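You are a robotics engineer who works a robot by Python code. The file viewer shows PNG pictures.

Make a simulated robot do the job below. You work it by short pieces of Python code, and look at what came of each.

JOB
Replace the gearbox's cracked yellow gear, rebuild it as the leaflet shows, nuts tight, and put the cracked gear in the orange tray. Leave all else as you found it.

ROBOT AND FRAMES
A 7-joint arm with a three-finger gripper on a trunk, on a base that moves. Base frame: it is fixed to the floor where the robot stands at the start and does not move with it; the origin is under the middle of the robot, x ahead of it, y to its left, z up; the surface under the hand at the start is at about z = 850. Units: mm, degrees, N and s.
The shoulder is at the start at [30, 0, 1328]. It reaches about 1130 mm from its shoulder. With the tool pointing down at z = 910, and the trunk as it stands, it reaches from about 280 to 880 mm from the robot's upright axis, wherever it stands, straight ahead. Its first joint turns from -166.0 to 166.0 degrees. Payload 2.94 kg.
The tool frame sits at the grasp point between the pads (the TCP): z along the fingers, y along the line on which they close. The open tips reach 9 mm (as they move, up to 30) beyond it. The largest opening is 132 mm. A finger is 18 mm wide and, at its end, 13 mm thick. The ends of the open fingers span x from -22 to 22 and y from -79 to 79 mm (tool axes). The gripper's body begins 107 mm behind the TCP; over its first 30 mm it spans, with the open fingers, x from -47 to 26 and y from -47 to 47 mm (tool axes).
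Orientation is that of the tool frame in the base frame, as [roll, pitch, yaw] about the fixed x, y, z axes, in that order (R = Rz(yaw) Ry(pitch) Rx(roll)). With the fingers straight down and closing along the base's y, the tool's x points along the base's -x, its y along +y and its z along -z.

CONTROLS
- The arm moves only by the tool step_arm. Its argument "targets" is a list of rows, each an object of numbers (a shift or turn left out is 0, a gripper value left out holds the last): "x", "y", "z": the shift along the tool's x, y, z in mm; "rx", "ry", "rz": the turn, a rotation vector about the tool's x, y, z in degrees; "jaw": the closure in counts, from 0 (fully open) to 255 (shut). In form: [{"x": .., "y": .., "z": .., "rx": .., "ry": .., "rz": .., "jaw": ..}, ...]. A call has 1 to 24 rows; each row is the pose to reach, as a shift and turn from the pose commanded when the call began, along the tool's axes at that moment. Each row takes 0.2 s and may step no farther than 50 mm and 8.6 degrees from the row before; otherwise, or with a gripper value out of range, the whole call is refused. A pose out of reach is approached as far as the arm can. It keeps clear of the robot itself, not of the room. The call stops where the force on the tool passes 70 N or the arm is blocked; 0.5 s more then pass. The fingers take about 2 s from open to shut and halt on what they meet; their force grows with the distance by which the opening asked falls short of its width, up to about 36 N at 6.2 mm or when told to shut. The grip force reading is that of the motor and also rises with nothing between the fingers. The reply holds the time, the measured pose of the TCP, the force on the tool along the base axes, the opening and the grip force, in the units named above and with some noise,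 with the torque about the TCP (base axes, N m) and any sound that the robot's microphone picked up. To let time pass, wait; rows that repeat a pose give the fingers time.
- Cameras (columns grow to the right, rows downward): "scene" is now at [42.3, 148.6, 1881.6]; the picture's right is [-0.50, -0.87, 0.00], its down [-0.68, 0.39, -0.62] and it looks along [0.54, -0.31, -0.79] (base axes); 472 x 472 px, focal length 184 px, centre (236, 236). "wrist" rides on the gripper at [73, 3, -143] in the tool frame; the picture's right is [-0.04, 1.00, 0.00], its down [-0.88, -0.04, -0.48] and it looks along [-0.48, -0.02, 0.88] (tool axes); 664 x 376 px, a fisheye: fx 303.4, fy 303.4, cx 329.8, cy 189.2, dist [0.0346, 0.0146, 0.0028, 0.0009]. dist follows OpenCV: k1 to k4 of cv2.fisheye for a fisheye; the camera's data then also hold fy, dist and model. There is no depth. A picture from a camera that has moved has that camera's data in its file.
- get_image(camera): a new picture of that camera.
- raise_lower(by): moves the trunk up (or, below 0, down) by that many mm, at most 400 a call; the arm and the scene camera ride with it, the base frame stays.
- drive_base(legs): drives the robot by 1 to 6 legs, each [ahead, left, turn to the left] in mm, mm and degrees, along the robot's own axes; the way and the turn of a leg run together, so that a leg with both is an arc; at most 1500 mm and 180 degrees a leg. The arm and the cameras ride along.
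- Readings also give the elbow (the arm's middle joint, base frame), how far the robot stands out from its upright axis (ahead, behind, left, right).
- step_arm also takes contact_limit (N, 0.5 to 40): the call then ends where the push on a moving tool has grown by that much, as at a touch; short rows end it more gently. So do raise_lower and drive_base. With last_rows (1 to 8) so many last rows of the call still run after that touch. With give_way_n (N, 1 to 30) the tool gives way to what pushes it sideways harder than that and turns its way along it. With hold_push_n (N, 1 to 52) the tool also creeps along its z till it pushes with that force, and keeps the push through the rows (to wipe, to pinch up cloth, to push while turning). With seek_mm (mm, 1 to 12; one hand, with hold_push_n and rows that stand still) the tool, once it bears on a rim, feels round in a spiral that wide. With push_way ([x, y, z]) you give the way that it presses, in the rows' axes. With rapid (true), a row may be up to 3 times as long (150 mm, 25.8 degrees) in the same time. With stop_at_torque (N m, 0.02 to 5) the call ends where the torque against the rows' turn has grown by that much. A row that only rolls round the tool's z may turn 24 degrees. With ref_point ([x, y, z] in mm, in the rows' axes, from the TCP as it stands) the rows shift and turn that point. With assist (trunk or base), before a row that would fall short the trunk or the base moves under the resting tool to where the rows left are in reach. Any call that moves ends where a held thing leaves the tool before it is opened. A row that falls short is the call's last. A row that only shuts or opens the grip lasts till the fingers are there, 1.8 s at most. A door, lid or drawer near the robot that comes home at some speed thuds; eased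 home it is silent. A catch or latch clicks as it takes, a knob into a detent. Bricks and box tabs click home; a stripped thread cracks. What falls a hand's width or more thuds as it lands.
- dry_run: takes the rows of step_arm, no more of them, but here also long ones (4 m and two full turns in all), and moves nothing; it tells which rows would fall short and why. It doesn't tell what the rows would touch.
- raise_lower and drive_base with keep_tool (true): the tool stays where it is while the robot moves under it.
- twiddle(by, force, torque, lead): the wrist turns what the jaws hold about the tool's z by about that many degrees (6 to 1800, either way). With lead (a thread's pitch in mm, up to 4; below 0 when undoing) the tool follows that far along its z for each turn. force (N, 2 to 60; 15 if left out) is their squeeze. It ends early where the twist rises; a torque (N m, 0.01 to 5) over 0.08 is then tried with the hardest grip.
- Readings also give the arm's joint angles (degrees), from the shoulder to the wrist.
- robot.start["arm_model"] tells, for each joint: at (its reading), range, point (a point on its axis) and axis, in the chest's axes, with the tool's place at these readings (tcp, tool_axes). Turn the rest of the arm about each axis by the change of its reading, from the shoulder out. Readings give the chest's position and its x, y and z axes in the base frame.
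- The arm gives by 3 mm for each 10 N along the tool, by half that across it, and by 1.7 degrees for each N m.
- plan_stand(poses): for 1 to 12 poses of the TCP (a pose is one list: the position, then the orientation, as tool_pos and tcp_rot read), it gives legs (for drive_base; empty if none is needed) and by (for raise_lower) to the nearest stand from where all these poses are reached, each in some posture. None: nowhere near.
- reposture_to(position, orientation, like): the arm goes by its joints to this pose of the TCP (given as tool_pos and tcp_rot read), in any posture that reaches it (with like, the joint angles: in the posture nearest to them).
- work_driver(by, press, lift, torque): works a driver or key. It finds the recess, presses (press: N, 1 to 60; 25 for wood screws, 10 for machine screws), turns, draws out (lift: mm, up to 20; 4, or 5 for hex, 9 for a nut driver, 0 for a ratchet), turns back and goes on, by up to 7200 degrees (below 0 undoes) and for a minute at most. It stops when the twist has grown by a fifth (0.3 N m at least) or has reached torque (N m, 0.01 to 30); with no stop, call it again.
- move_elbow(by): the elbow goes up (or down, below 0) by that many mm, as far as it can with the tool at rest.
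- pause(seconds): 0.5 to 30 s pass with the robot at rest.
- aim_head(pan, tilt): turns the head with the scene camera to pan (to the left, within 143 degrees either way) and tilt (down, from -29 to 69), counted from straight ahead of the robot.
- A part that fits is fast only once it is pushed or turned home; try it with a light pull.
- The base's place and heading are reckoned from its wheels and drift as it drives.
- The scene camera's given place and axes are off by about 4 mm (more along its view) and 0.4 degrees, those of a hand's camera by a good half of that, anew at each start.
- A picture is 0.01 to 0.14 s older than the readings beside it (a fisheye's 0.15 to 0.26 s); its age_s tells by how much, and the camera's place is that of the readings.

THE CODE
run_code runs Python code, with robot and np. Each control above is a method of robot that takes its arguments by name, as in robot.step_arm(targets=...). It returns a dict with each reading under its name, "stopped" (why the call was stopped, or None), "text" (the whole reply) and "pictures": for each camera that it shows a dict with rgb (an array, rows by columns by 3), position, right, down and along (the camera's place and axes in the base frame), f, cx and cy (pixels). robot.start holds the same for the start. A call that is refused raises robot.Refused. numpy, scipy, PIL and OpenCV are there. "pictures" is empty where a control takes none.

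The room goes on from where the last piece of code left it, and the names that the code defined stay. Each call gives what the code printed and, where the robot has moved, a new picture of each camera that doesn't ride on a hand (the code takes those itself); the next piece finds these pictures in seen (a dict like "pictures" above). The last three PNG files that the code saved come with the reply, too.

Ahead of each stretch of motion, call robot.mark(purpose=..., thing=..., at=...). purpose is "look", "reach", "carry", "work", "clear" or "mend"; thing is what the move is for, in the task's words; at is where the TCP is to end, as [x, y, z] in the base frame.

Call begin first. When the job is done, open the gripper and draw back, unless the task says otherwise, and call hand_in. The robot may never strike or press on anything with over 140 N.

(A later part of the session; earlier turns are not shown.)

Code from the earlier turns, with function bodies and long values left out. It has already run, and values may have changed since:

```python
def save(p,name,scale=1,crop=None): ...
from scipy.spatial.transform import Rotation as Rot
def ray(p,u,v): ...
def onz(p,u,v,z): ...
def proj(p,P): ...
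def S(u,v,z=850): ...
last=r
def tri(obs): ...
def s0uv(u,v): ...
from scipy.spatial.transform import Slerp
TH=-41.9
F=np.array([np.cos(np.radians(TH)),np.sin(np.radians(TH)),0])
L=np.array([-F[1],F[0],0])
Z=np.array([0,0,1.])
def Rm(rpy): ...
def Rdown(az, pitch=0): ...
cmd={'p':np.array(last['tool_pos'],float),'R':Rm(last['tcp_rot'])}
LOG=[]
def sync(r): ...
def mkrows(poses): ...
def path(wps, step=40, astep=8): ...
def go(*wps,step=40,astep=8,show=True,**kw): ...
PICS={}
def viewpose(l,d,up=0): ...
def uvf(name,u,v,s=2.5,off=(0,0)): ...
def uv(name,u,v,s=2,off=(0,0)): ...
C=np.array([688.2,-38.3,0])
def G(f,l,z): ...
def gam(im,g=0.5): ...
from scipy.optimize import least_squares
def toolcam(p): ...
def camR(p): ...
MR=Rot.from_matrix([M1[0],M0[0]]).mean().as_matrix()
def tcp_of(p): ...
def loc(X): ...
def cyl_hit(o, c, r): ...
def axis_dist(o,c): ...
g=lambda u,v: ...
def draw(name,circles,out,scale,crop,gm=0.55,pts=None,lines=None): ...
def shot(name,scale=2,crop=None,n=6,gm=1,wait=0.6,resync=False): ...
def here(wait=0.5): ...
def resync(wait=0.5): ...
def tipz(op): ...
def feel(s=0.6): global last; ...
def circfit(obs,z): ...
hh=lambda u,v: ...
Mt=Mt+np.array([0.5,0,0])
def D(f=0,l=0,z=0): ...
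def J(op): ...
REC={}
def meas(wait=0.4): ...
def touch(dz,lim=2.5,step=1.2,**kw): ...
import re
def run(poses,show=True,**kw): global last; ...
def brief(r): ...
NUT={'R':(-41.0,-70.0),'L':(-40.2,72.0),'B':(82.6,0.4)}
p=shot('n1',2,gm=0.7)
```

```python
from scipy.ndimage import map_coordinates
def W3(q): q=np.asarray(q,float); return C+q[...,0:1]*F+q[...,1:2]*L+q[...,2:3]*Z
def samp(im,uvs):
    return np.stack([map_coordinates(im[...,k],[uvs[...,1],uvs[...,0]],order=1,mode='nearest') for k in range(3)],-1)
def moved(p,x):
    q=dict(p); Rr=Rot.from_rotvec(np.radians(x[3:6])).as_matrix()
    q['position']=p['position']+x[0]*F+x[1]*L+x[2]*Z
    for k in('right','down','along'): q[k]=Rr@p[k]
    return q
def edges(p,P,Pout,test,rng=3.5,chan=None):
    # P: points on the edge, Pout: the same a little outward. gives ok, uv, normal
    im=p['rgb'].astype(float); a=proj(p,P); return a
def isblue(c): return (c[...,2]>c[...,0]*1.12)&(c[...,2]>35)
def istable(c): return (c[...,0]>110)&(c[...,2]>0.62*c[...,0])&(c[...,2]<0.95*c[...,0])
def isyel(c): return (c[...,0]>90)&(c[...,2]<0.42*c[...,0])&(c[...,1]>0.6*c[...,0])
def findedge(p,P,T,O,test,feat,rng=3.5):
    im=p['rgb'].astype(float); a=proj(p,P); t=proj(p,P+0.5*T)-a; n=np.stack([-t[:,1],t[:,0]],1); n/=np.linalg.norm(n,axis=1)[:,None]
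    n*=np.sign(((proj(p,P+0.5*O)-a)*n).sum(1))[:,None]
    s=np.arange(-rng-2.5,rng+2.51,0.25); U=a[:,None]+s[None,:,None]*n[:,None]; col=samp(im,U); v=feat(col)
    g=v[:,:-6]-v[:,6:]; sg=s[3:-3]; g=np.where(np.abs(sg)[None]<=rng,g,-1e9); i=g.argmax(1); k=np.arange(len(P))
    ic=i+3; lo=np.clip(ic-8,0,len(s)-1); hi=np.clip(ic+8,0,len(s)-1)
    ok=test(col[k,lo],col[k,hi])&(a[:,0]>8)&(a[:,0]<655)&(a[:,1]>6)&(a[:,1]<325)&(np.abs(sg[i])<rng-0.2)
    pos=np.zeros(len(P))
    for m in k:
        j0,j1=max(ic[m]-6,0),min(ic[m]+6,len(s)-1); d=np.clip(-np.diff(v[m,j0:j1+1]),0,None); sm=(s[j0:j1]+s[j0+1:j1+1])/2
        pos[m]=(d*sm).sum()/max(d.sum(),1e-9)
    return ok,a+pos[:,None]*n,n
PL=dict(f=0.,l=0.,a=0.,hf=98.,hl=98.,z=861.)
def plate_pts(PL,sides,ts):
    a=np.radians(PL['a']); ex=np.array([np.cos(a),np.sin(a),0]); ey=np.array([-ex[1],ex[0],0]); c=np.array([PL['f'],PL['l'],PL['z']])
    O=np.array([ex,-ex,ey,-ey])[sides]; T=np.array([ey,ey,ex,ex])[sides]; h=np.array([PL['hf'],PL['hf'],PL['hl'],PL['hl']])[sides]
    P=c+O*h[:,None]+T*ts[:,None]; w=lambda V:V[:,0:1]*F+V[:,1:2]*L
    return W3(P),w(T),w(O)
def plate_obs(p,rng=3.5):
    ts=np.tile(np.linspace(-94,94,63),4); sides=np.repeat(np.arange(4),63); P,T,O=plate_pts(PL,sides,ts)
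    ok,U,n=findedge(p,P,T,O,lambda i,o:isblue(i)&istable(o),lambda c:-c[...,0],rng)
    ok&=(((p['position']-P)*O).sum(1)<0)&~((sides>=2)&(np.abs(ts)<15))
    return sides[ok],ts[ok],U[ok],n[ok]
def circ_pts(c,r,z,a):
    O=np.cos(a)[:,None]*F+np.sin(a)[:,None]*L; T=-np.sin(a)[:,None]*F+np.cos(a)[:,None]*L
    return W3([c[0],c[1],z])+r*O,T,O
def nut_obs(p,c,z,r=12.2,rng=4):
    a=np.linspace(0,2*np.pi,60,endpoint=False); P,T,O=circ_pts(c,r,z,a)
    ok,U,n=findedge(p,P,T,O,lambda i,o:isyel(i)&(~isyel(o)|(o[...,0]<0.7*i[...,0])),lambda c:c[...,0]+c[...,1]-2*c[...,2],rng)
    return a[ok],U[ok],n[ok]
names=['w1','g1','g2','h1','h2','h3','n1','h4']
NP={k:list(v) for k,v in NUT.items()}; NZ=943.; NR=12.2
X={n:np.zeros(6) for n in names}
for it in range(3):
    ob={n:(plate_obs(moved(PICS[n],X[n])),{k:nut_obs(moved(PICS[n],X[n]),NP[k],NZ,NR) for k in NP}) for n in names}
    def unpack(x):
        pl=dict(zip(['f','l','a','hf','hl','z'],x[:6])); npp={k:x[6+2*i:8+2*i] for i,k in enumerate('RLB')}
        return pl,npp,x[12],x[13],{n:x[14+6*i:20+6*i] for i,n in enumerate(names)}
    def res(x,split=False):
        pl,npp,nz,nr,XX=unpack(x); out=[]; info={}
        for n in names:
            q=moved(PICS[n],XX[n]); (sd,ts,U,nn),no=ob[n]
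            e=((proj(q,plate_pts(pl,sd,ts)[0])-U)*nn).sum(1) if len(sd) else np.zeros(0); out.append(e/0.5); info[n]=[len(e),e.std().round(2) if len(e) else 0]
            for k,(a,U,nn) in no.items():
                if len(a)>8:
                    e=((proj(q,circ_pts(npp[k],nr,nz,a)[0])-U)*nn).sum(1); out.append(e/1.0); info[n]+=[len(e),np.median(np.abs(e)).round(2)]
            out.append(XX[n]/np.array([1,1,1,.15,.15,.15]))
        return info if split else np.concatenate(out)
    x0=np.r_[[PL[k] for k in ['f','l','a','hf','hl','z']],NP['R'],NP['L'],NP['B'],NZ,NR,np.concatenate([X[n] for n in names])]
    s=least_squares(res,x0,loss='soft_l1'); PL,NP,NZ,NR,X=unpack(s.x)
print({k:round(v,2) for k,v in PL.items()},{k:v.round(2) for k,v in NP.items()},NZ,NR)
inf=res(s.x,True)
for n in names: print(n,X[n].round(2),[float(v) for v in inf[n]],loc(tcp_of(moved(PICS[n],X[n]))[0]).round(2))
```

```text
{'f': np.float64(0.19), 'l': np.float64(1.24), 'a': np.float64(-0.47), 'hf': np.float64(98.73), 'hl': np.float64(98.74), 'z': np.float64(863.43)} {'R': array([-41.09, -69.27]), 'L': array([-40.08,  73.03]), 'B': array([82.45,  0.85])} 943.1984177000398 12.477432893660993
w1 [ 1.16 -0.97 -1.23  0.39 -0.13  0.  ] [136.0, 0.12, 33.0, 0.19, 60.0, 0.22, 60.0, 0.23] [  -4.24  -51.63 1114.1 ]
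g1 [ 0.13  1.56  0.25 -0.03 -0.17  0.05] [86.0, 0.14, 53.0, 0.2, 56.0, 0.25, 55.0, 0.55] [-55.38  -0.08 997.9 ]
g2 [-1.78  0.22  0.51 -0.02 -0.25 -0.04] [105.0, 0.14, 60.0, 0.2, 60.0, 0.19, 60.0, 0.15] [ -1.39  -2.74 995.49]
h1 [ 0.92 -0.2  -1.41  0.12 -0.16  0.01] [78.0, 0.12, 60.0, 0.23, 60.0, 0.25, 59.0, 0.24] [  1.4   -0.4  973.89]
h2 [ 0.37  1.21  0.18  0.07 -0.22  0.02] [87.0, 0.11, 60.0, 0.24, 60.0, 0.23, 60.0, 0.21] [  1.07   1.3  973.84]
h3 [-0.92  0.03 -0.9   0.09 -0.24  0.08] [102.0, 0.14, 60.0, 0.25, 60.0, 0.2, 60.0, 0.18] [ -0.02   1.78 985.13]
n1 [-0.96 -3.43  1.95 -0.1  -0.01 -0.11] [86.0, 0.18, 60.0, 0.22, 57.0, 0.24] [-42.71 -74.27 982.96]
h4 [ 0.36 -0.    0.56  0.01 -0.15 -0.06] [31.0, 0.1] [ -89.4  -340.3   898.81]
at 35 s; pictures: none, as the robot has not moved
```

```python
def localize(p,nuts='',verbose=True,extra=None):
    x=np.zeros(6)
    for it in range(3):
        q=moved(p,x); sd,ts,U,nn=plate_obs(q,5 if it==0 else 3); P=plate_pts(PL,sd,ts)[0] if len(sd) else np.zeros((0,3)); w=np.full(len(P),0.5)
        for k in nuts:
            a,U2,n2=nut_obs(q,NP[k],NZ,NR,6 if it==0 else 3)
            if len(a)>8: P=np.r_[P,circ_pts(NP[k],NR,NZ,a)[0]]; U=np.r_[U,U2]; nn=np.r_[nn,n2]; w=np.r_[w,np.ones(len(a))]
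        if extra:
            P2,U2,n2,w2=extra(q); P=np.r_[P,P2]; U=np.r_[U,U2]; nn=np.r_[nn,n2]; w=np.r_[w,w2]
        f=lambda x: np.r_[((proj(moved(p,x),P)-U)*nn).sum(1)/w,(x-X0)/np.array([1.5,1.5,1.5,.1,.1,.1])]
        s=least_squares(f,x,loss='soft_l1'); x=s.x
    q=moved(p,x); q['tcp'],q['R']=tcp_of(q)
    cov=np.linalg.inv(s.jac.T@s.jac)
    if verbose: print('  loc: corr',x.round(2),'n',np.bincount(sd,minlength=4),'med',np.median(np.abs(s.fun[:-6]*w)).round(2),'TCP',loc(q['tcp']).round(2),'cmd',loc(cmd['p']).round(2))
    return q
X0=np.zeros(6)
p=robot.get_image(camera='wrist')['pictures']['wrist']; print(p['age_s']); localize(p,'RL')
feel(0.5)
p=shot('n1b',0); localize(p,'RL')
feel(0.5)
p=shot('n1b',0); localize(p,'RL');
```

```text
0.251
  loc: corr [-0.89 -3.46  1.99 -0.09 -0.   -0.1 ] n [24  0 24 39] med 0.2 TCP [-42.69 -74.28 982.98] cmd [-41. -70. 982.]
force f,l,z [-0.05  0.21 -0.12] torque [0.01 0.01 0.02] open 46.2 gf 0.1 pos [-42.2 -68.5 980.8]
n1b camTCP [-42.16 -69.27 979.43] cmd [-41. -70. 982.] rot [179.78  -0.01 138.01]
  loc: corr [-1.18 -0.1   1.72 -0.03 -0.21 -0.06] n [22  0 24 37] med 0.19 TCP [-42.9  -69.16 981.38] cmd [-41. -70. 982.]
force f,l,z [ 0.35 -0.03  0.34] torque [0.03 0.01 0.  ] open 46.2 gf 0.0 pos [-42.5 -69.  980.8]
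n1b camTCP [-44.59 -70.7  980.84] cmd [-41. -70. 982.] rot [179.66   0.08 137.98]
  loc: corr [ 1.73  1.87  0.21 -0.05 -0.07 -0.03] n [23  0 24 37] med 0.19 TCP [-42.64 -68.85 981.15] cmd [-41. -70. 982.]
at 36 s; pictures: scene
```

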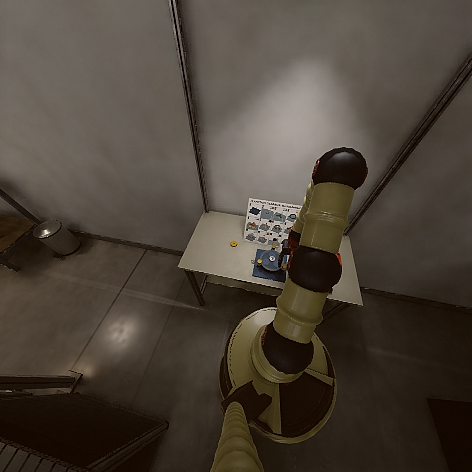

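```python
def camfrom(p,t,R):
    q=dict(p); M=R@MR; q['position']=t+R@Mt; q['right'],q['down'],q['along']=M[:,0],M[:,1],M[:,2]; q['tcp']=np.array(t,float); q['R']=R; return q
def fitrot(p,nuts):
    x=np.zeros(6)
    for it in range(3):
        q=moved(p,x); sd,ts,U,nn=plate_obs(q,4); P=plate_pts(PL,sd,ts)[0]; w=np.full(len(P),0.5)
        for k in nuts:
            a,U2,n2=nut_obs(q,NP[k],NZ,NR,4); P=np.r_[P,circ_pts(NP[k],NR,NZ,a)[0]]; U=np.r_[U,U2]; nn=np.r_[nn,n2]; w=np.r_[w,np.ones(len(a))]
        x=least_squares(lambda x: np.r_[((proj(moved(p,x),P)-U)*nn).sum(1)/w,x/np.array([5,5,5,1,1,1])],x,loss='soft_l1').x
    return moved(p,x)
Ms=[]
for n,rot,nn in [('h2',[-179.7,0,138.2],'RLB'),('h3',[-179.7,0,138.2],'RLB'),('h1',[-179.6,0.4,138.0],'RLB'),('n1b',last['tcp_rot'],'RL'),('w1',[179.9,-0.2,-179.7],'RLB')]:
    q=fitrot(PICS[n],nn); M=Rm(rot).T@camR(q); Ms.append(M); print(n,Rot.from_matrix(M@MR.T).as_rotvec(degrees=True).round(2))
pc=MR.T@(np.array([0,0,28.])-Mt)
MR=Rot.from_matrix([Ms[0],Ms[1],Ms[3],Ms[4]]).mean().as_matrix(); Mt=np.array([0,0,28.])-MR@pc; print(Mt)
def shot(name,scale=2,crop=None,n=6,gm=0.75,rest=0.6,nuts='',locz=True):
    if rest: feel(rest)
    ps=[robot.get_image(camera='wrist')['pictures']['wrist'] for _ in range(n)]
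    p=dict(ps[-1]); p['rgb']=np.mean([q['rgb'] for q in ps],0).round().astype(np.uint8)
    p=camfrom(p,np.array(last['tool_pos'],float),Rm(last['tcp_rot'])); p['read']=(p['tcp'].copy(),p['R'].copy()); p['cmd']=(cmd['p'].copy(),cmd['R'].copy())
    if locz:
        try: p=localize(p,nuts)
        except Exception as e: print('no loc',e)
    PICS[name]=p
    if scale: save(gam(p['rgb'],gm),name+'.png',scale,crop)
    return p
p=shot('n1b',0,rest=0,nuts='RL'); print(last['tool_pos'],last['tcp_rot'])
p=shot('n1b',0,rest=0)
for n,pos,rot in [('h2',G(2.1,2.2,973.6),[-179.7,0,138.2]),('h3',np.array([690.8,-37.6,986.5]),[-179.7,0,138.2])]:
    print(loc(pos)); PICS[n]=localize(camfrom(PICS[n],pos,Rm(rot)),'RLB'); localize(camfrom(PICS[n],pos,Rm(rot)))
```

```text
h2 [-0.26 -0.07  0.15]
h3 [-0.26 -0.07  0.16]
h1 [-0.34 -0.01 -0.02]
n1b [-0.35 -0.09  0.26]
w1 [-0.46 -0.11 -0.01]
[  72.96461096    3.59437507 -142.85520326]
  loc: corr [-0.13  0.44  0.35  0.01 -0.01 -0.1 ] n [23  0 24 37] med 0.2 TCP [-42.61 -68.67 981.15] cmd [-41. -70. 982.]
[610.5, -61.3, 980.8] [180.0, 0.1, 138.2]
  loc: corr [ 0.    0.25  0.3   0.02 -0.01 -0.04] n [23  0 24 37] med 0.11 TCP [-42.49 -68.76 981.09] cmd [-41. -70. 982.]
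[  2.1   2.2 973.6]
  loc: corr [-0.96 -0.61  0.26 -0.04  0.05 -0.01] n [ 0 13 33 42] med 0.15 TCP [  1.1    1.42 973.85] cmd [-41. -70. 982.]
  loc: corr [-1.   -0.83  0.28 -0.01  0.02 -0.02] n [ 0 13 33 42] med 0.09 TCP [  1.09   1.29 973.88] cmd [-41. -70. 982.]
[  1.46772723   2.25738273 986.5       ]
  loc: corr [-1.43 -0.23 -1.34 -0.03  0.05 -0.01] n [ 0 32 34 36] med 0.15 TCP [ -0.01   1.87 985.15] cmd [-41. -70. 982.]
  loc: corr [-1.44 -0.44 -1.31 -0.    0.02 -0.03] n [ 0 31 34 36] med 0.09 TCP [ -0.01   1.75 985.17] cmd [-41. -70. 982.]
at 36 s; pictures: none, as the robot has not moved
```

```python
def adopt(p): cmd['p']=p['tcp'].copy()
adopt(PICS['n1b'])
robot.mark(purpose='reach',thing='front right nut',at=G(NP['R'][0],NP['R'][1]-0.3,960).round().tolist())
go((G(NP['R'][0],NP['R'][1]-0.3,966),None,180),(G(NP['R'][0],NP['R'][1]-0.3,960),None,185),(None,None,255),step=10)
p=shot('n2',4,(190,60,470,300))
def spin(R,deg): return R@Rot.from_euler('z',deg,degrees=True).as_matrix()
robot.mark(purpose='work',thing='front right nut',at=cmd['p'].round().tolist())
for i in range(3):
    go((None,spin(cmd['R'],-1.0)))
```

```text
t 37.7 pos [-40.0, -70.1, 962.5] cmd [-41.1, -69.6, 960.0] rot [179.9, 0.3, 137.9] F [0.2, 0.8, 0.9] T [-0.03, 0.02, -0.07] open 26.0 gf 30.6 q [48.7, 40.5, 4.6, 121.3, 1.4, 13.1, -7.6]
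force f,l,z [-0.2  -0.48 -0.12] torque [-0.01  0.   -0.06] open 26.0 gf 35.9 pos [-40.  -70.1 962.5]
  loc: corr [-0.08  0.57 -0.35 -0.    0.02  0.01] n [19  0 21 22] med 0.09 TCP [-40.1  -69.59 962.14] cmd [-41.09 -69.57 960.  ]
t 38.8 pos [-40.0, -70.1, 962.5] cmd [-41.1, -69.6, 960.0] rot [179.9, 0.1, 138.6] F [-1.1, 0.9, 2.1] T [0.01, -0.01, -0.15] open 26.0 gf 36.0 q [48.7, 40.6, 4.7, 121.2, 1.4, 13.2, -8.4]
t 39.3 pos [-39.9, -70.1, 962.5] cmd [-41.1, -69.6, 960.0] rot [179.8, 0.2, 140.0] F [-0.2, 2.4, 2.6] T [0.03, -0.05, -0.1] open 26.0 gf 35.3 q [48.7, 40.6, 4.7, 121.2, 1.5, 13.2, -9.9]
t 39.7 pos [-39.9, -70.1, 962.5] cmd [-41.1, -69.6, 960.0] rot [179.8, 0.2, 140.8] F [0.2, 3.2, 1.4] T [0.01, -0.01, -0.08] open 26.0 gf 35.8 q [48.8, 40.5, 4.7, 121.2, 1.5, 13.2, -10.8]
at 40 s; pictures: scene, n2.png
```

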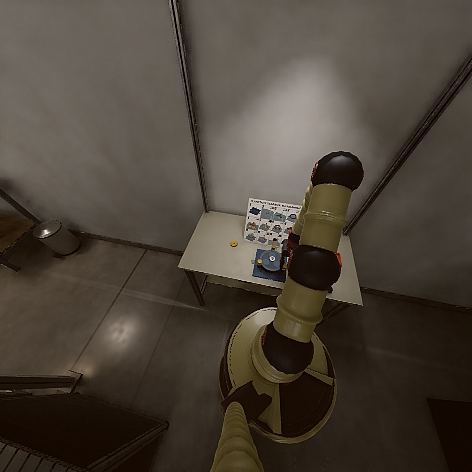

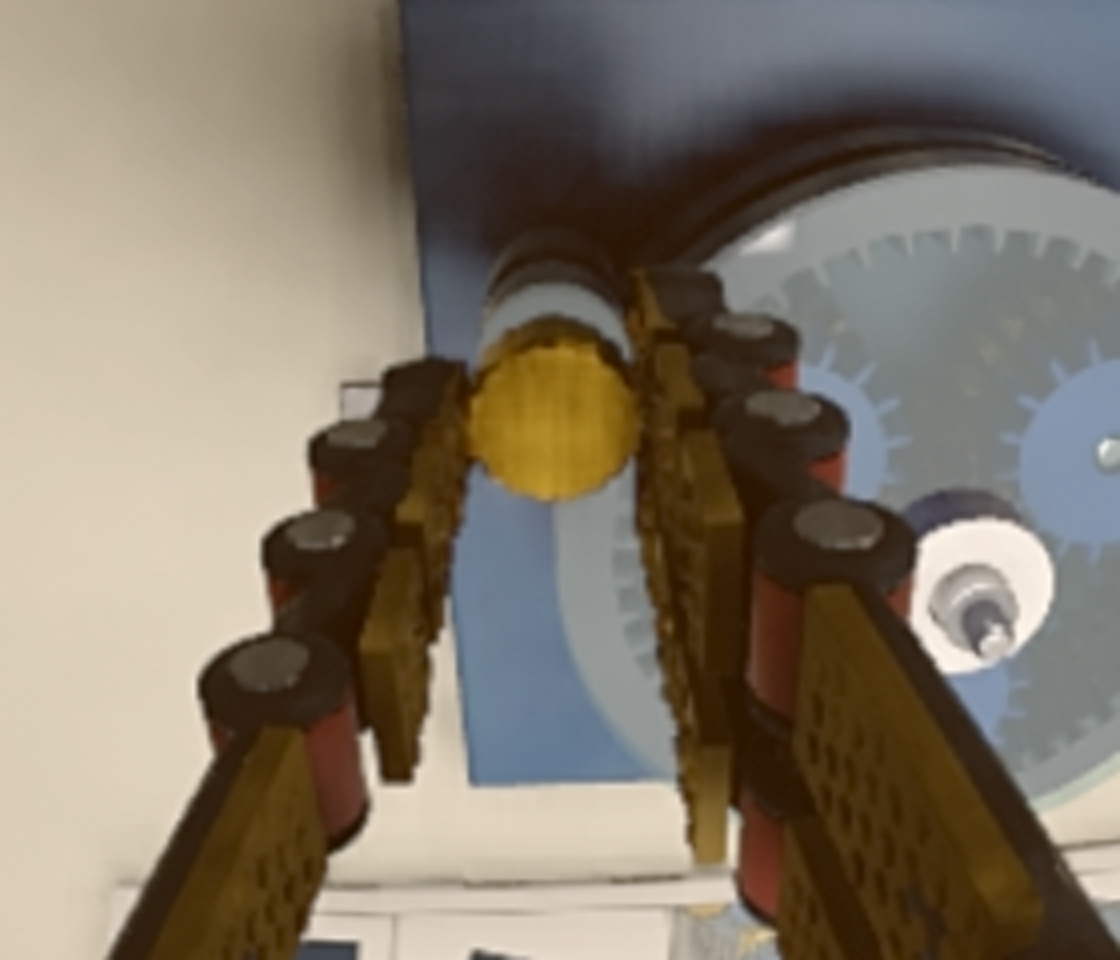

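```python
REC['nutR_grip']=(cmd['p'].copy(),cmd['R'].copy())
r=robot.twiddle(by=-1800,force=20,torque=0.4,lead=-1.25); last=r; brief(r); print(r['text'])
p=shot('n3',4,(190,60,470,300))
```

```text
t 112.7 pos [-40.8, -69.9, 967.1] cmd [-41.1, -69.6, 960.0] rot [180.0, 0.1, -77.5] F [-0.1, -0.1, 0.3] T [0.02, 0.03, 0.02] open 38.2 gf 0.0 q [48.6, 22.0, 37.0, 101.9, 0.4, 18.9, -151.0]
  >> mean force: [-0.1, 0.61, -0.19]
  >> fingers rolled: -1040.0
  >> strokes: 7
t: 112.7
tool_pos: [611.1, -63.1, 967.1]
tcp_rot: [180.0, 0.1, -77.5]
ft_force: [-0.2, 0.0, 0.3]
mean force: [-0.1, 0.61, -0.19]
ft_torque: [0.03, 0.01, 0.02]
opening: 38.2
finger_force: 0.0
joint angles: [48.6, 22.0, 37.0, 101.9, 0.4, 18.9, -151.0]
elbow: [489.7, 71.8, 1614.3]
trunk travel left (down, up): [-391.0, 149.0]
robot x, y, heading: [261.3, 289.4, 0.7]
stands out: [410.0, 302.0, 271.0, 451.0]
chest position: [267.2, 286.7, 1324.5]
chest axes: [[1.0, 0.0064, -0.0032], [-0.0064, 1.0, 0.0022], [0.0033, -0.0022, 1.0]]
head pan, tilt: [-29.8, 51.5]
fingers rolled: -1040.0
strokes: 7
force f,l,z [-0.23  0.01 -0.33] torque [ 0.03 -0.04  0.01] open 38.2 gf 0.1 pos [-40.9 -69.9 967. ]
  loc: corr [ 0.78 -0.6  -0.4  -0.01 -0.02 -0.08] n [28 25 12  0] med 0.06 TCP [-40.   -70.39 966.58] cmd [-41.09 -69.57 960.  ]
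at 113 s; pictures: scene, n3.png
```

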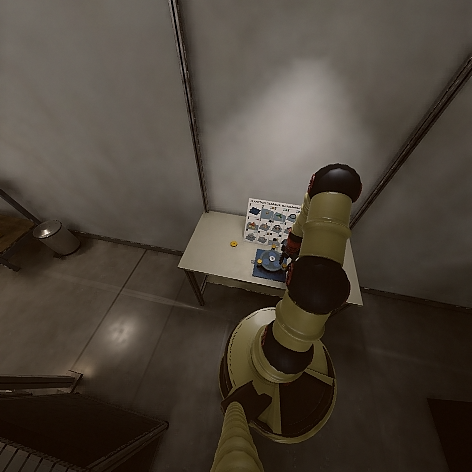

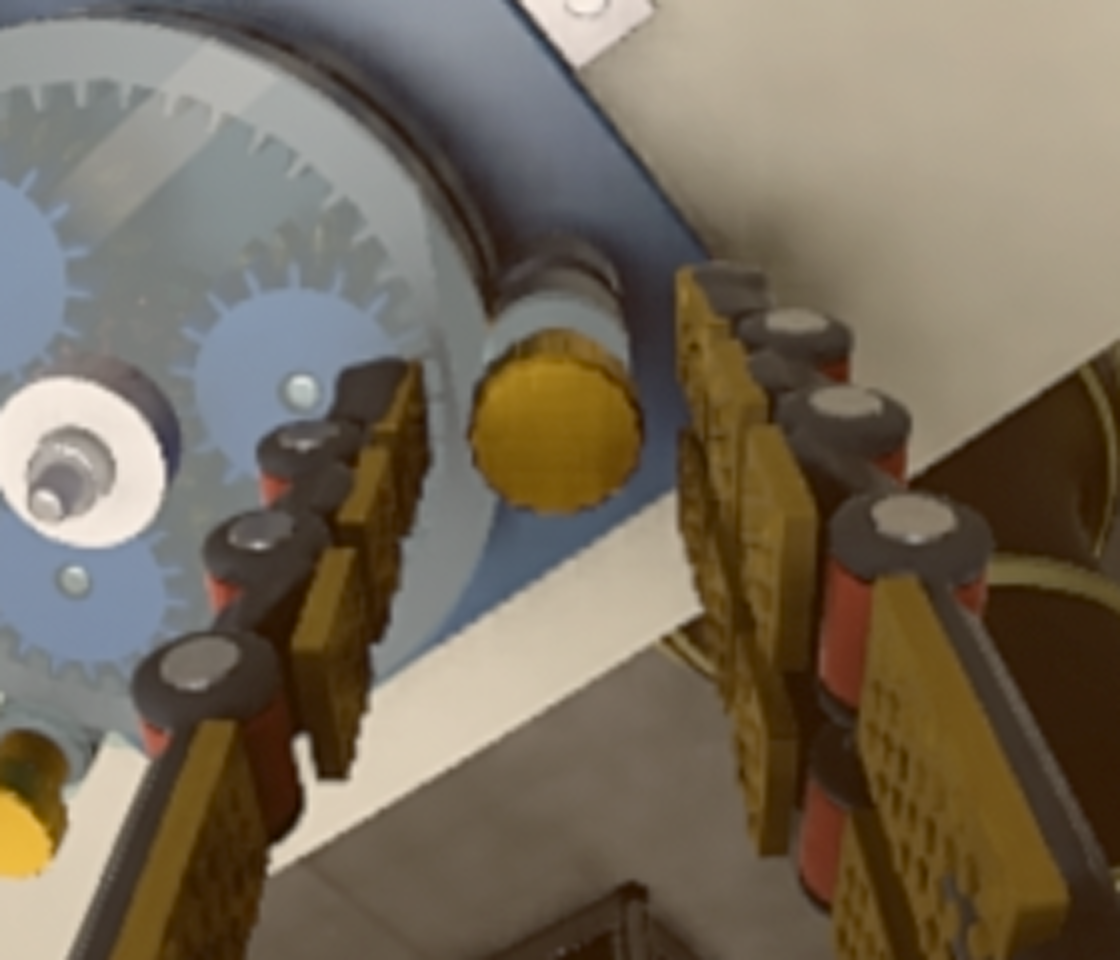

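```python
def fitcirc(p,c,z,r,obsf,free='flz',it=3):
    x=np.array([c[0],c[1],z,r],float); idx=['flzr'.index(k) for k in free]
    for i in range(it):
        a,U,nn=obsf(p,x[:2],x[2],x[3],5 if i==0 else 2.5)
        def f(y):
            xx=x.copy(); xx[idx]=y; return ((proj(p,circ_pts(xx[:2],xx[3],xx[2],a)[0])-U)*nn).sum(1)
        s=least_squares(f,x[idx],loss='soft_l1',f_scale=0.4); x[idx]=s.x
    return x.round(2),len(a),np.median(np.abs(s.fun)).round(2)
def nut_obs2(p,c,z,r,rng):
    # far half only (true silhouette of the top)
    a,U,n=nut_obs(p,c,z,r,rng); P,T,O=circ_pts(c,r,z,a); k=((p['position']-P)*O).sum(1)<8
    return a[k],U[k],n[k]
for n in ('n1b','n2','n3'):
    print(n,fitcirc(PICS[n],NP['R'],945,NR,nut_obs2,'z'),fitcirc(PICS[n],NP['R'],945,NR,nut_obs2,'fl'),fitcirc(PICS[n],NP['R'],945,NR,nut_obs2,'flz'))
```

```text
n1b (array([-41.09, -69.27, 943.66,  12.48]), 36, np.float64(0.14)) (array([-41.76, -69.28, 945.  ,  12.48]), 36, np.float64(0.19)) (array([-40.29, -69.36, 942.04,  12.48]), 36, np.float64(0.08))
n2 (array([-41.09, -69.27, 943.81,  12.48]), 29, np.float64(0.27)) (array([-41.74, -69.48, 945.  ,  12.48]), 29, np.float64(0.22)) (array([-39.06, -69.8 , 940.  ,  12.48]), 29, np.float64(0.08))
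n3 (array([-41.09, -69.27, 947.95,  12.48]), 12, np.float64(0.49)) (array([-42.61, -68.7 , 945.  ,  12.48]), 11, np.float64(0.19)) (array([-42.14, -69.19, 946.22,  12.48]), 11, np.float64(0.17))
at 113 s; pictures: none, as the robot has not moved
```

```python
r=robot.twiddle(by=-1500,force=20,torque=0.4,lead=-1.5); last=r; sync(r); brief(r)
p=shot('n4',4,(190,60,470,300))
```

```text
t 129.7 pos [-41.6, -69.1, 970.3] cmd [-41.6, -69.1, 970.3] rot [-179.7, 0.0, -77.4] F [-1.5, 0.9, -0.7] T [-0.03, 0.04, 0.01] open 25.7 gf 36.0 q [48.6, 20.3, 38.8, 101.2, 0.9, 19.5, -151.6]
  >> fingers rolled: -180.0
  >> strokes: 2
  >> stopped: it has come off its thread and is still held
force f,l,z [-1.14  0.08 -0.42] torque [0.   0.08 0.  ] open 25.7 gf 35.9 pos [-41.6 -69.1 970.3]
  loc: corr [ 0.65 -1.11  1.2  -0.03 -0.02 -0.03] n [28 19 21  0] med 0.07 TCP [-40.88 -70.15 971.46] cmd [-41.63 -69.06 970.3 ]
at 130 s; pictures: scene, n4.png
```

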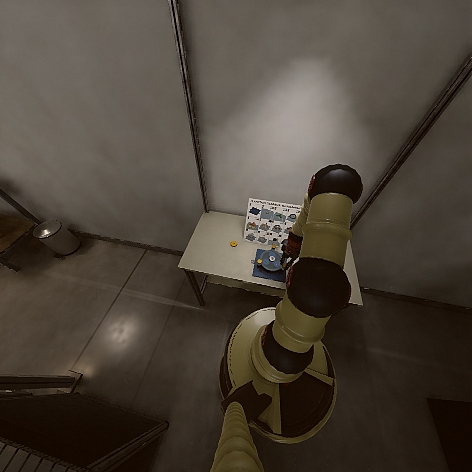

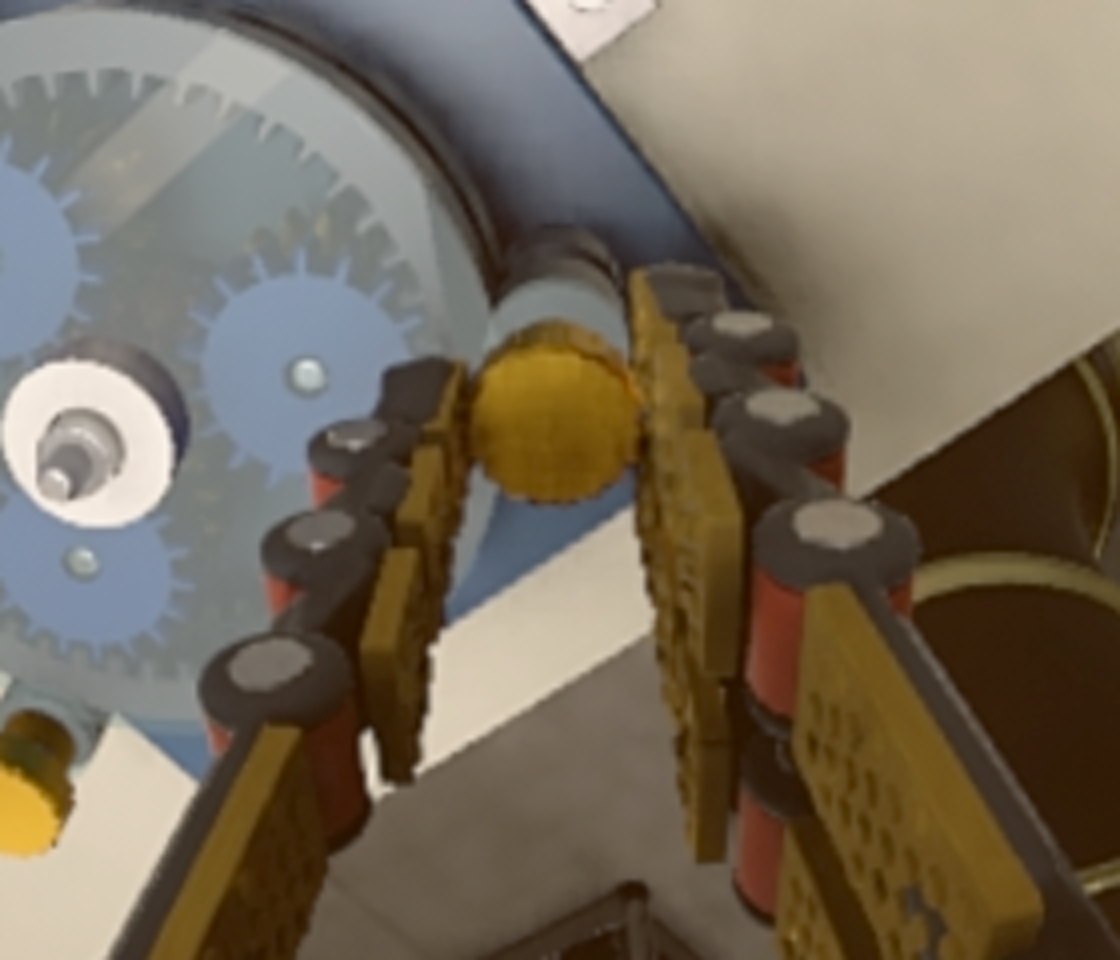

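```python
REC['nutR_off']=PICS['n4']['tcp'].copy()
robot.mark(purpose='carry',thing='front right nut',at=G(-95,-270,896).round().tolist())
go((D(z=22),None),step=11,show=False)
try:
    go((G(-85,-235,960),Rdown(TH+25)),(G(-95,-270,925),Rdown(TH)),(G(-95,-270,902),None,None,12),astep=16,step=30)
except robot.Refused as e:
    print(e)
    go((G(-85,-235,960),Rdown(TH+25)),(G(-95,-270,925),Rdown(TH)),(G(-95,-270,902),None,None,12),astep=8.4,step=30)
touch(14)
p=shot('n5',2)
```

```text
row 1 steps farther than a row can; nothing moved
t 135.6 pos [-96.3, -270.0, 904.4] cmd [-95.0, -270.0, 902.0] rot [-179.8, 0.0, 138.2] F [0.7, -0.5, -0.5] T [-0.01, 0.0, 0.0] open 25.7 gf 35.8 q [73.3, 28.5, 41.3, 94.5, -0.1, 15.2, -31.2]
t 138.5 pos [-94.4, -270.3, 892.3] cmd [-95.0, -270.0, 892.3] rot [-179.9, 0.1, 138.5] F [-0.6, 0.4, -0.4] T [-0.04, -0.03, 0.0] open 25.7 gf 36.2 q [73.3, 29.9, 41.7, 93.6, -0.1, 14.3, -31.2]
  >> stopped in row 12: the force on the tool changed by as much as was asked; the commanded pose now lies on the row's line, as far along as the tool got
force f,l,z [-0.04 -0.18 -0.52] torque [-0.05  0.01  0.02] open 25.7 gf 35.7 pos [ -95.7 -269.6  892.4]
  loc: corr [-0.16  0.   -0.25  0.    0.01  0.  ] n [22  0  0  0] med 0.08 TCP [ -95.86 -269.66  892.14] cmd [ -95.  -270.   892.3]
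at 139 s; pictures: scene, n5.png
```

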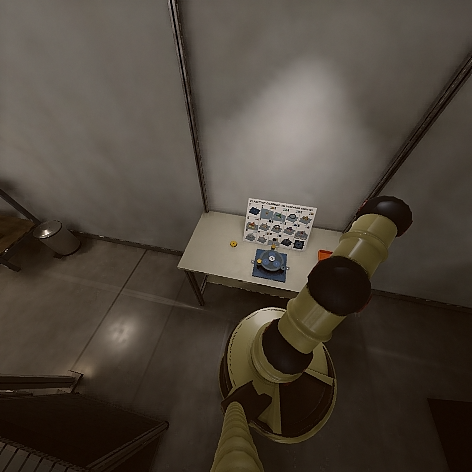

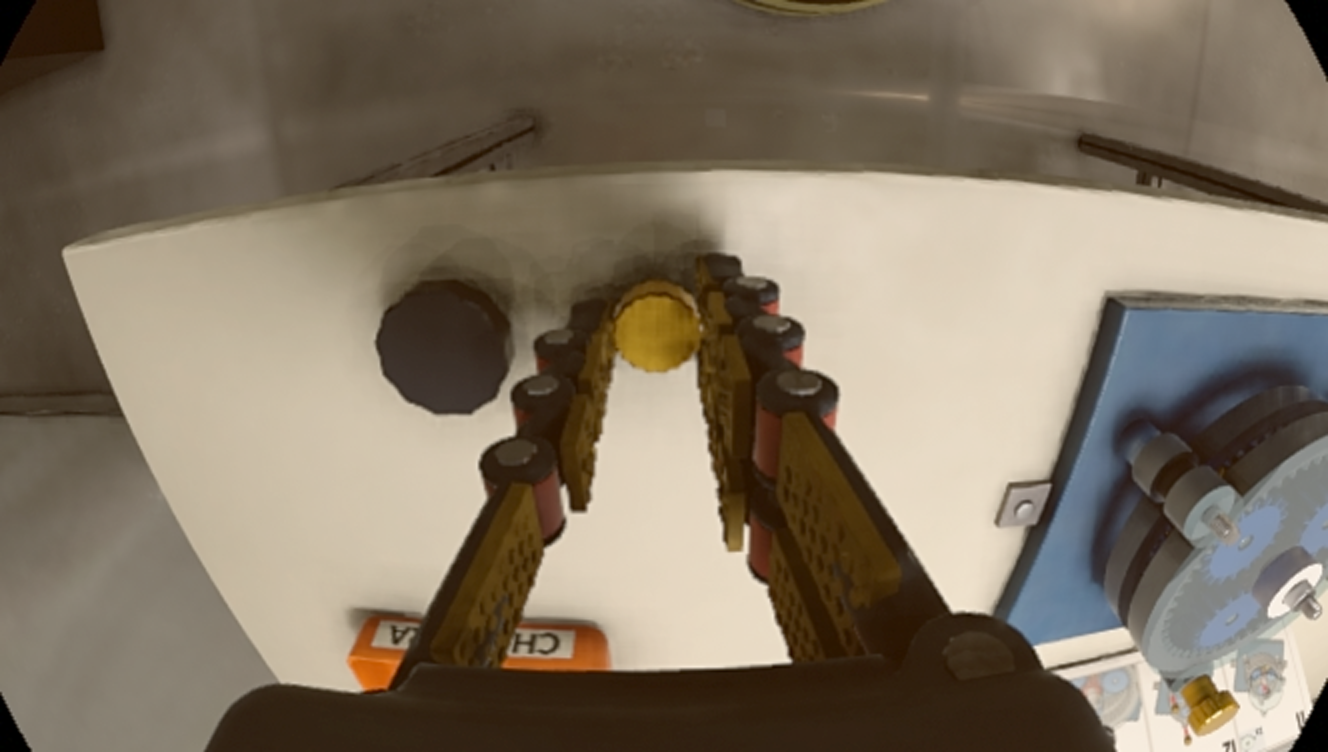

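```python
go((D(z=-1),None)); f=feel()
```

```text
t 139.4 pos [-95.5, -269.6, 892.1] cmd [-95.0, -270.0, 891.3] rot [-179.8, 0.1, 138.4] F [-1.2, -1.5, 4.7] T [-0.1, 0.08, 0.02] open 25.7 gf 35.8 q [73.3, 30.0, 41.7, 93.6, -0.3, 14.4, -31.0]
force f,l,z [-0.88 -1.39  3.58] torque [-0.06  0.04 -0.01] open 25.7 gf 36.1 pos [ -95.4 -269.4  892.1]
at 140 s; pictures: scene
```

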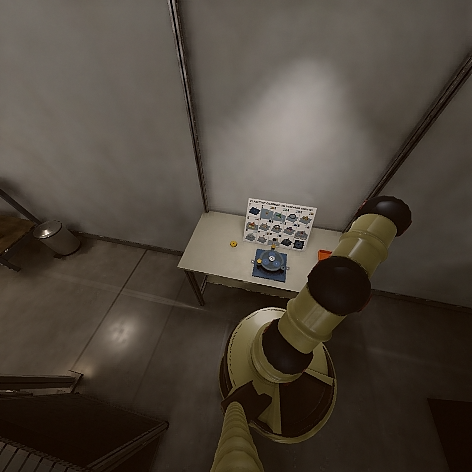

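```python
REC['nut1_table']=(G(-95,-270,892.3),cmd['R'].copy())
def release(op,lift,thing):
    robot.mark(purpose='clear',thing=thing,at=D(z=lift).round().tolist())
    go((None,None,J(op)),(D(z=lift),None),step=25,show=False)
def J(op): return float(np.clip(np.interp(op,[0,46.2,62,75,131.9],[255,165,135,110,0]),0,255))
release(42,30,'front right nut')
robot.mark(purpose='reach',thing='front left nut',at=G(*NP['L'],962).round().tolist())
go((G(-85,-180,985),None),(G(-65,-80,1003),None),(G(-45,45,1000),None),(G(*NP['L'],982),None,None,20))
p=shot('n6',2,nuts='LB')
```

```text
t 145.0 pos [-43.3, 73.2, 981.6] cmd [-40.1, 73.0, 982.0] rot [-179.7, 0.1, 138.4] F [0.3, -0.2, -0.2] T [-0.02, 0.01, 0.01] open 42.3 gf 0.0 q [31.2, 19.0, 39.1, 100.3, -0.5, 21.4, 11.3]
force f,l,z [ 0.21 -0.1  -0.05] torque [ 0.01 -0.01  0.  ] open 42.3 gf 0.0 pos [-41.2  72.4 980. ]
  loc: corr [-1.08 -0.26  0.43 -0.07  0.01 -0.06] n [22  0 27 23] med 0.13 TCP [-42.17  71.93 980.49] cmd [-40.08  73.03 982.  ]
at 146 s; pictures: scene, n6.png
```

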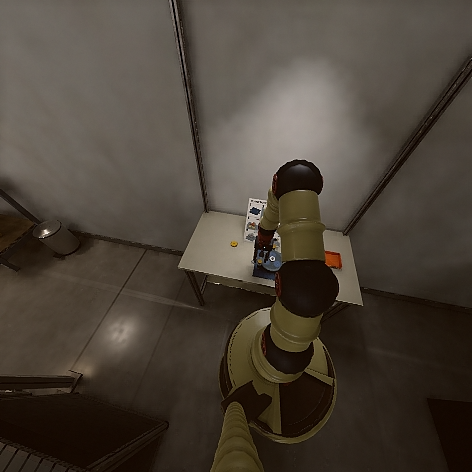

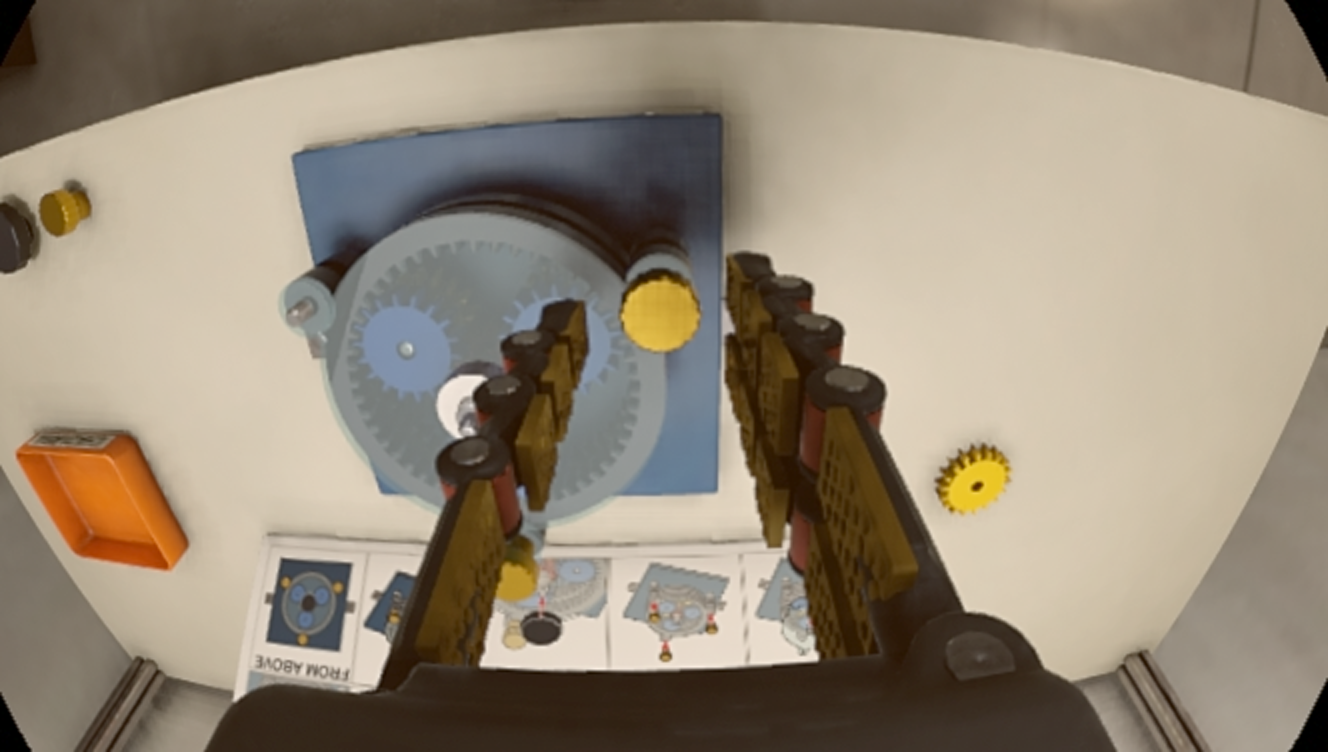

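```python
def grip_nut(k,pic,thing):
    cmd['p']=PICS[pic]['tcp']+0.5*F+0.9*Z
    robot.mark(purpose='reach',thing=thing,at=G(*NP[k],961).round().tolist())
    go((G(NP[k][0],NP[k][1]-0.3,967),None,180),(G(NP[k][0],NP[k][1]-0.3,961),None,185),(None,None,255),step=8)
def undo_nut(thing):
    global last
    robot.mark(purpose='work',thing=thing,at=D(z=8).round().tolist())
    for i in range(2):
        r=robot.twiddle(by=-1500 if i==0 else -700,force=20,torque=0.4,lead=-1.5); last=r; sync(r); brief(r)
        if r['stopped'] or 'come off' in r['text']: break
grip_nut('L','n6','front left nut')
p=shot('n7',0)
undo_nut('front left nut')
p=shot('n8',4,(190,60,470,300))
```

```text
t 147.6 pos [-38.3, 73.7, 961.8] cmd [-40.1, 72.7, 961.0] rot [-179.9, 0.2, 138.2] F [2.1, -4.4, -0.5] T [0.01, -0.04, -0.08] open 26.0 gf 35.6 q [31.1, 21.3, 40.0, 98.9, -0.5, 19.5, 11.5]
force f,l,z [ 1.41 -4.28 -0.13] torque [-0.04 -0.03 -0.04] open 26.0 gf 35.5 pos [-38.3  73.7 961.8]
  loc: corr [-1.21 -1.03 -0.21  0.02  0.04  0.  ] n [20  0  0 20] med 0.07 TCP [-39.61  72.62 961.53] cmd [-40.08  72.73 961.  ]
t 221.9 pos [-42.0, 73.5, 965.6] cmd [-42.0, 73.5, 965.6] rot [-179.3, 0.7, -61.5] F [0.1, -0.3, -0.3] T [-0.02, -0.03, -0.02] open 38.4 gf 0.0 q [31.7, 18.6, 43.6, 96.5, 2.6, 21.3, -152.2]
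  >> mean force: [-0.87, 0.01, 0.41]
  >> fingers rolled: -1060.0
  >> strokes: 7
t 238.0 pos [-39.0, 74.1, 971.3] cmd [-39.0, 74.1, 971.3] rot [-179.3, 0.8, -61.8] F [-0.6, -0.5, -0.9] T [0.02, -0.01, 0.0] open 25.6 gf 36.1 q [31.9, 17.9, 43.9, 96.2, 2.6, 22.2, -152.2]
  >> fingers rolled: -180.0
  >> strokes: 2
  >> stopped: it has come off its thread and is still held
force f,l,z [-0.25 -0.16 -0.66] torque [-0.02  0.02 -0.01] open 25.6 gf 36.0 pos [-39.   74.3 971.3]
  loc: corr [ 0.72 -3.05 -0.8  -0.04  0.    0.03] n [ 0 22 33  6] med 0.09 TCP [-38.2   71.1  970.45] cmd [-38.97  74.13 971.3 ]
at 239 s; pictures: scene, n8.png
```

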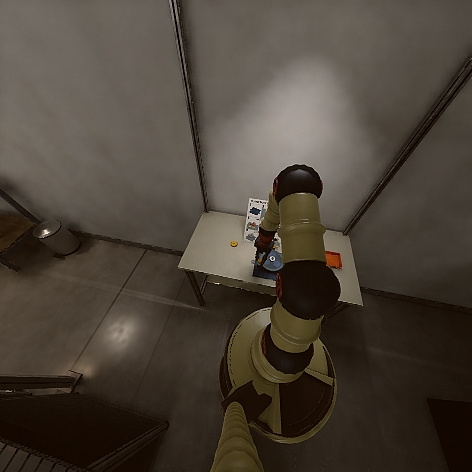

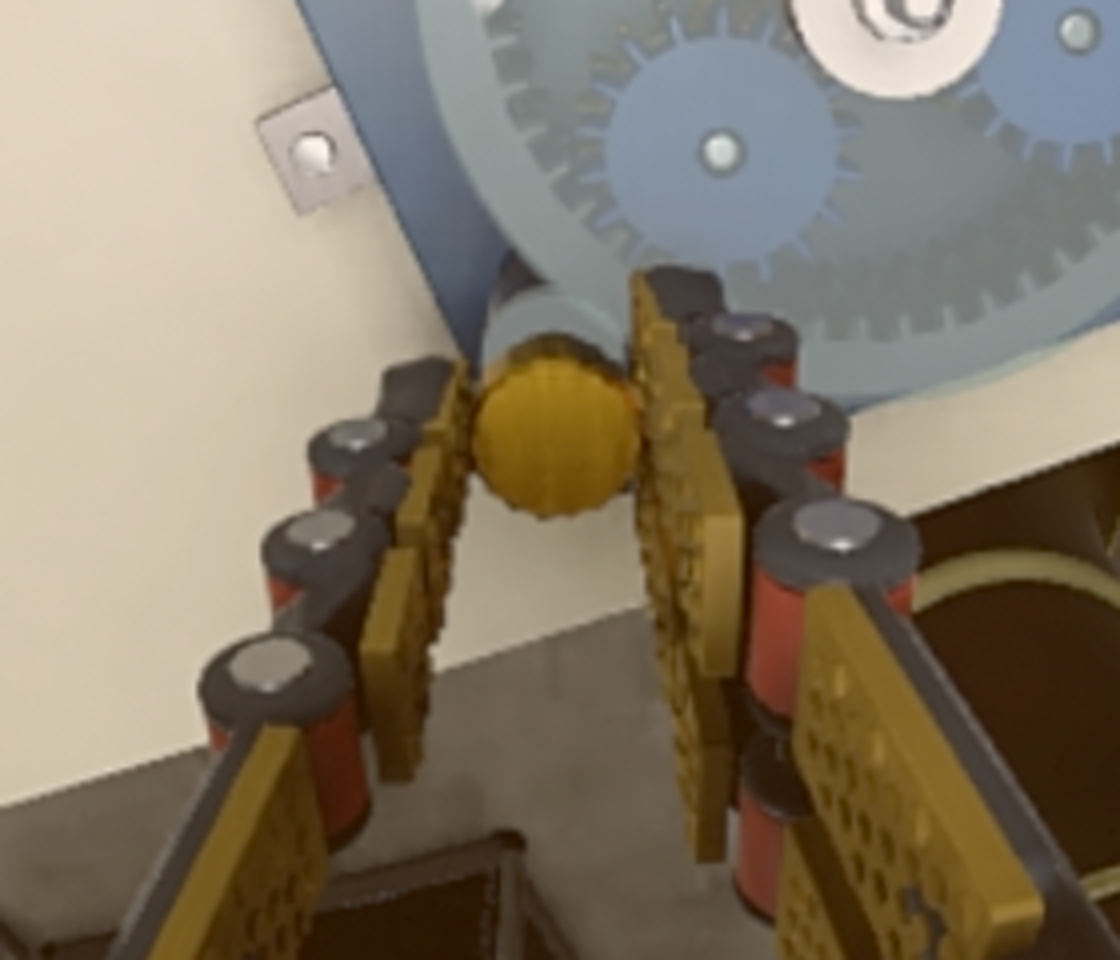

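```python
def park_nut(l,name,thing,via):
    robot.mark(purpose='carry',thing=thing,at=G(-95,l,892).round().tolist())
    R0=cmd['R'].copy(); sl=Slerp([0,1],Rot.from_matrix([R0,Rdown(TH)]))
    w=[(D(z=24),None,None,12)]+[(p,sl(s).as_matrix()) for p,s in via]+[(G(-95,l,925),Rdown(TH)),(G(-95,l,899),None,None,12)]
    go(*w,astep=8.4,step=30,show=False)
    touch(14); REC[name]=(cmd['p'].copy(),cmd['R'].copy())
park_nut(-215,'nut2_table','front left nut',[(G(-60,30,1008),.2),(G(-80,-110,1000),.65),(G(-93,-200,950),.92)])
p=shot('n9',2)
```

```text
t 246.9 pos [-94.9, -216.7, 892.4] cmd [-95.0, -215.0, 892.4] rot [-179.9, 0.1, 138.3] F [0.3, 0.8, -1.5] T [-0.01, -0.01, -0.05] open 25.6 gf 35.3 q [67.6, 25.4, 47.6, 93.8, 0.2, 12.9, -25.7]
  >> stopped in row 9: the force on the tool changed by as much as was asked; the commanded pose now lies on the row's line, as far along as the tool got
force f,l,z [-0.09 -0.02 -0.48] torque [-0.02 -0.01 -0.01] open 25.6 gf 35.4 pos [ -94.9 -216.8  892.5]
  loc: corr [ 0.    0.37  0.74  0.01 -0.02  0.  ] n [0 0 9 0] med 0.02 TCP [ -94.85 -216.36  893.25] cmd [ -95.  -215.   892.4]
at 248 s; pictures: scene, n9.png
```

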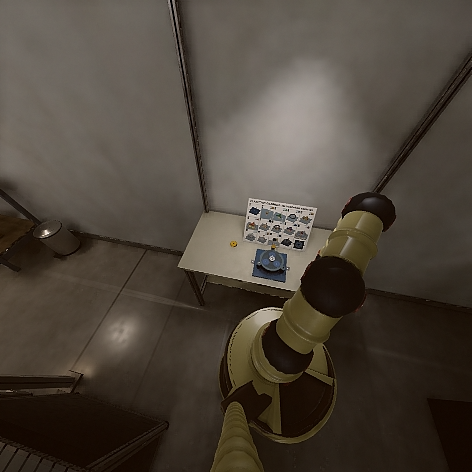

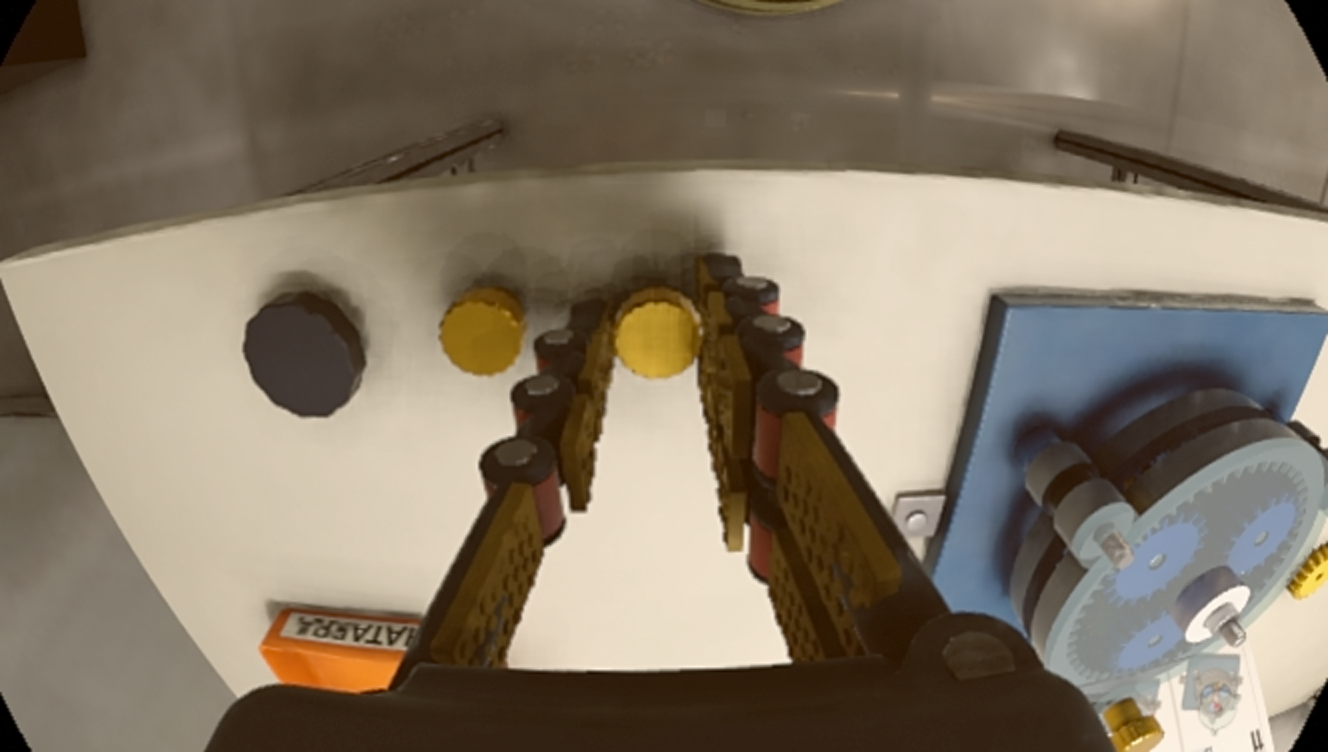

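```python
save(gam(PICS['n9']['rgb'],0.55),'n9c.png',7,(480,170,664,376))
release(42,30,'front left nut')
robot.mark(purpose='reach',thing='back nut',at=G(*NP['B'],962).round().tolist())
go((G(-50,-165,985),None),(G(40,-70,1000),None),(G(75,-10,995),None,None,25),(G(*NP['B'],982),None,None,8))
p=shot('n10',2,nuts='B')
```

```text
t 252.2 pos [80.0, -0.2, 981.7] cmd [82.4, 0.9, 982.0] rot [-179.9, 0.0, 138.3] F [-1.4, -0.2, 0.2] T [0.03, -0.01, -0.01] open 42.2 gf 0.0 q [40.6, 29.2, 36.1, 81.8, 0.0, 32.5, 1.5]
force f,l,z [-0.09 -0.08 -0.02] torque [-0.01  0.02  0.  ] open 42.2 gf 0.1 pos [ 80.   -0.4 981.6]
  loc: corr [-0.64 -1.13 -0.76 -0.03 -0.01  0.07] n [37  0 30 32] med 0.15 TCP [ 79.42  -1.45 980.87] cmd [ 82.45   0.85 982.  ]
at 253 s; pictures: scene, n9c.png, n10.png
```

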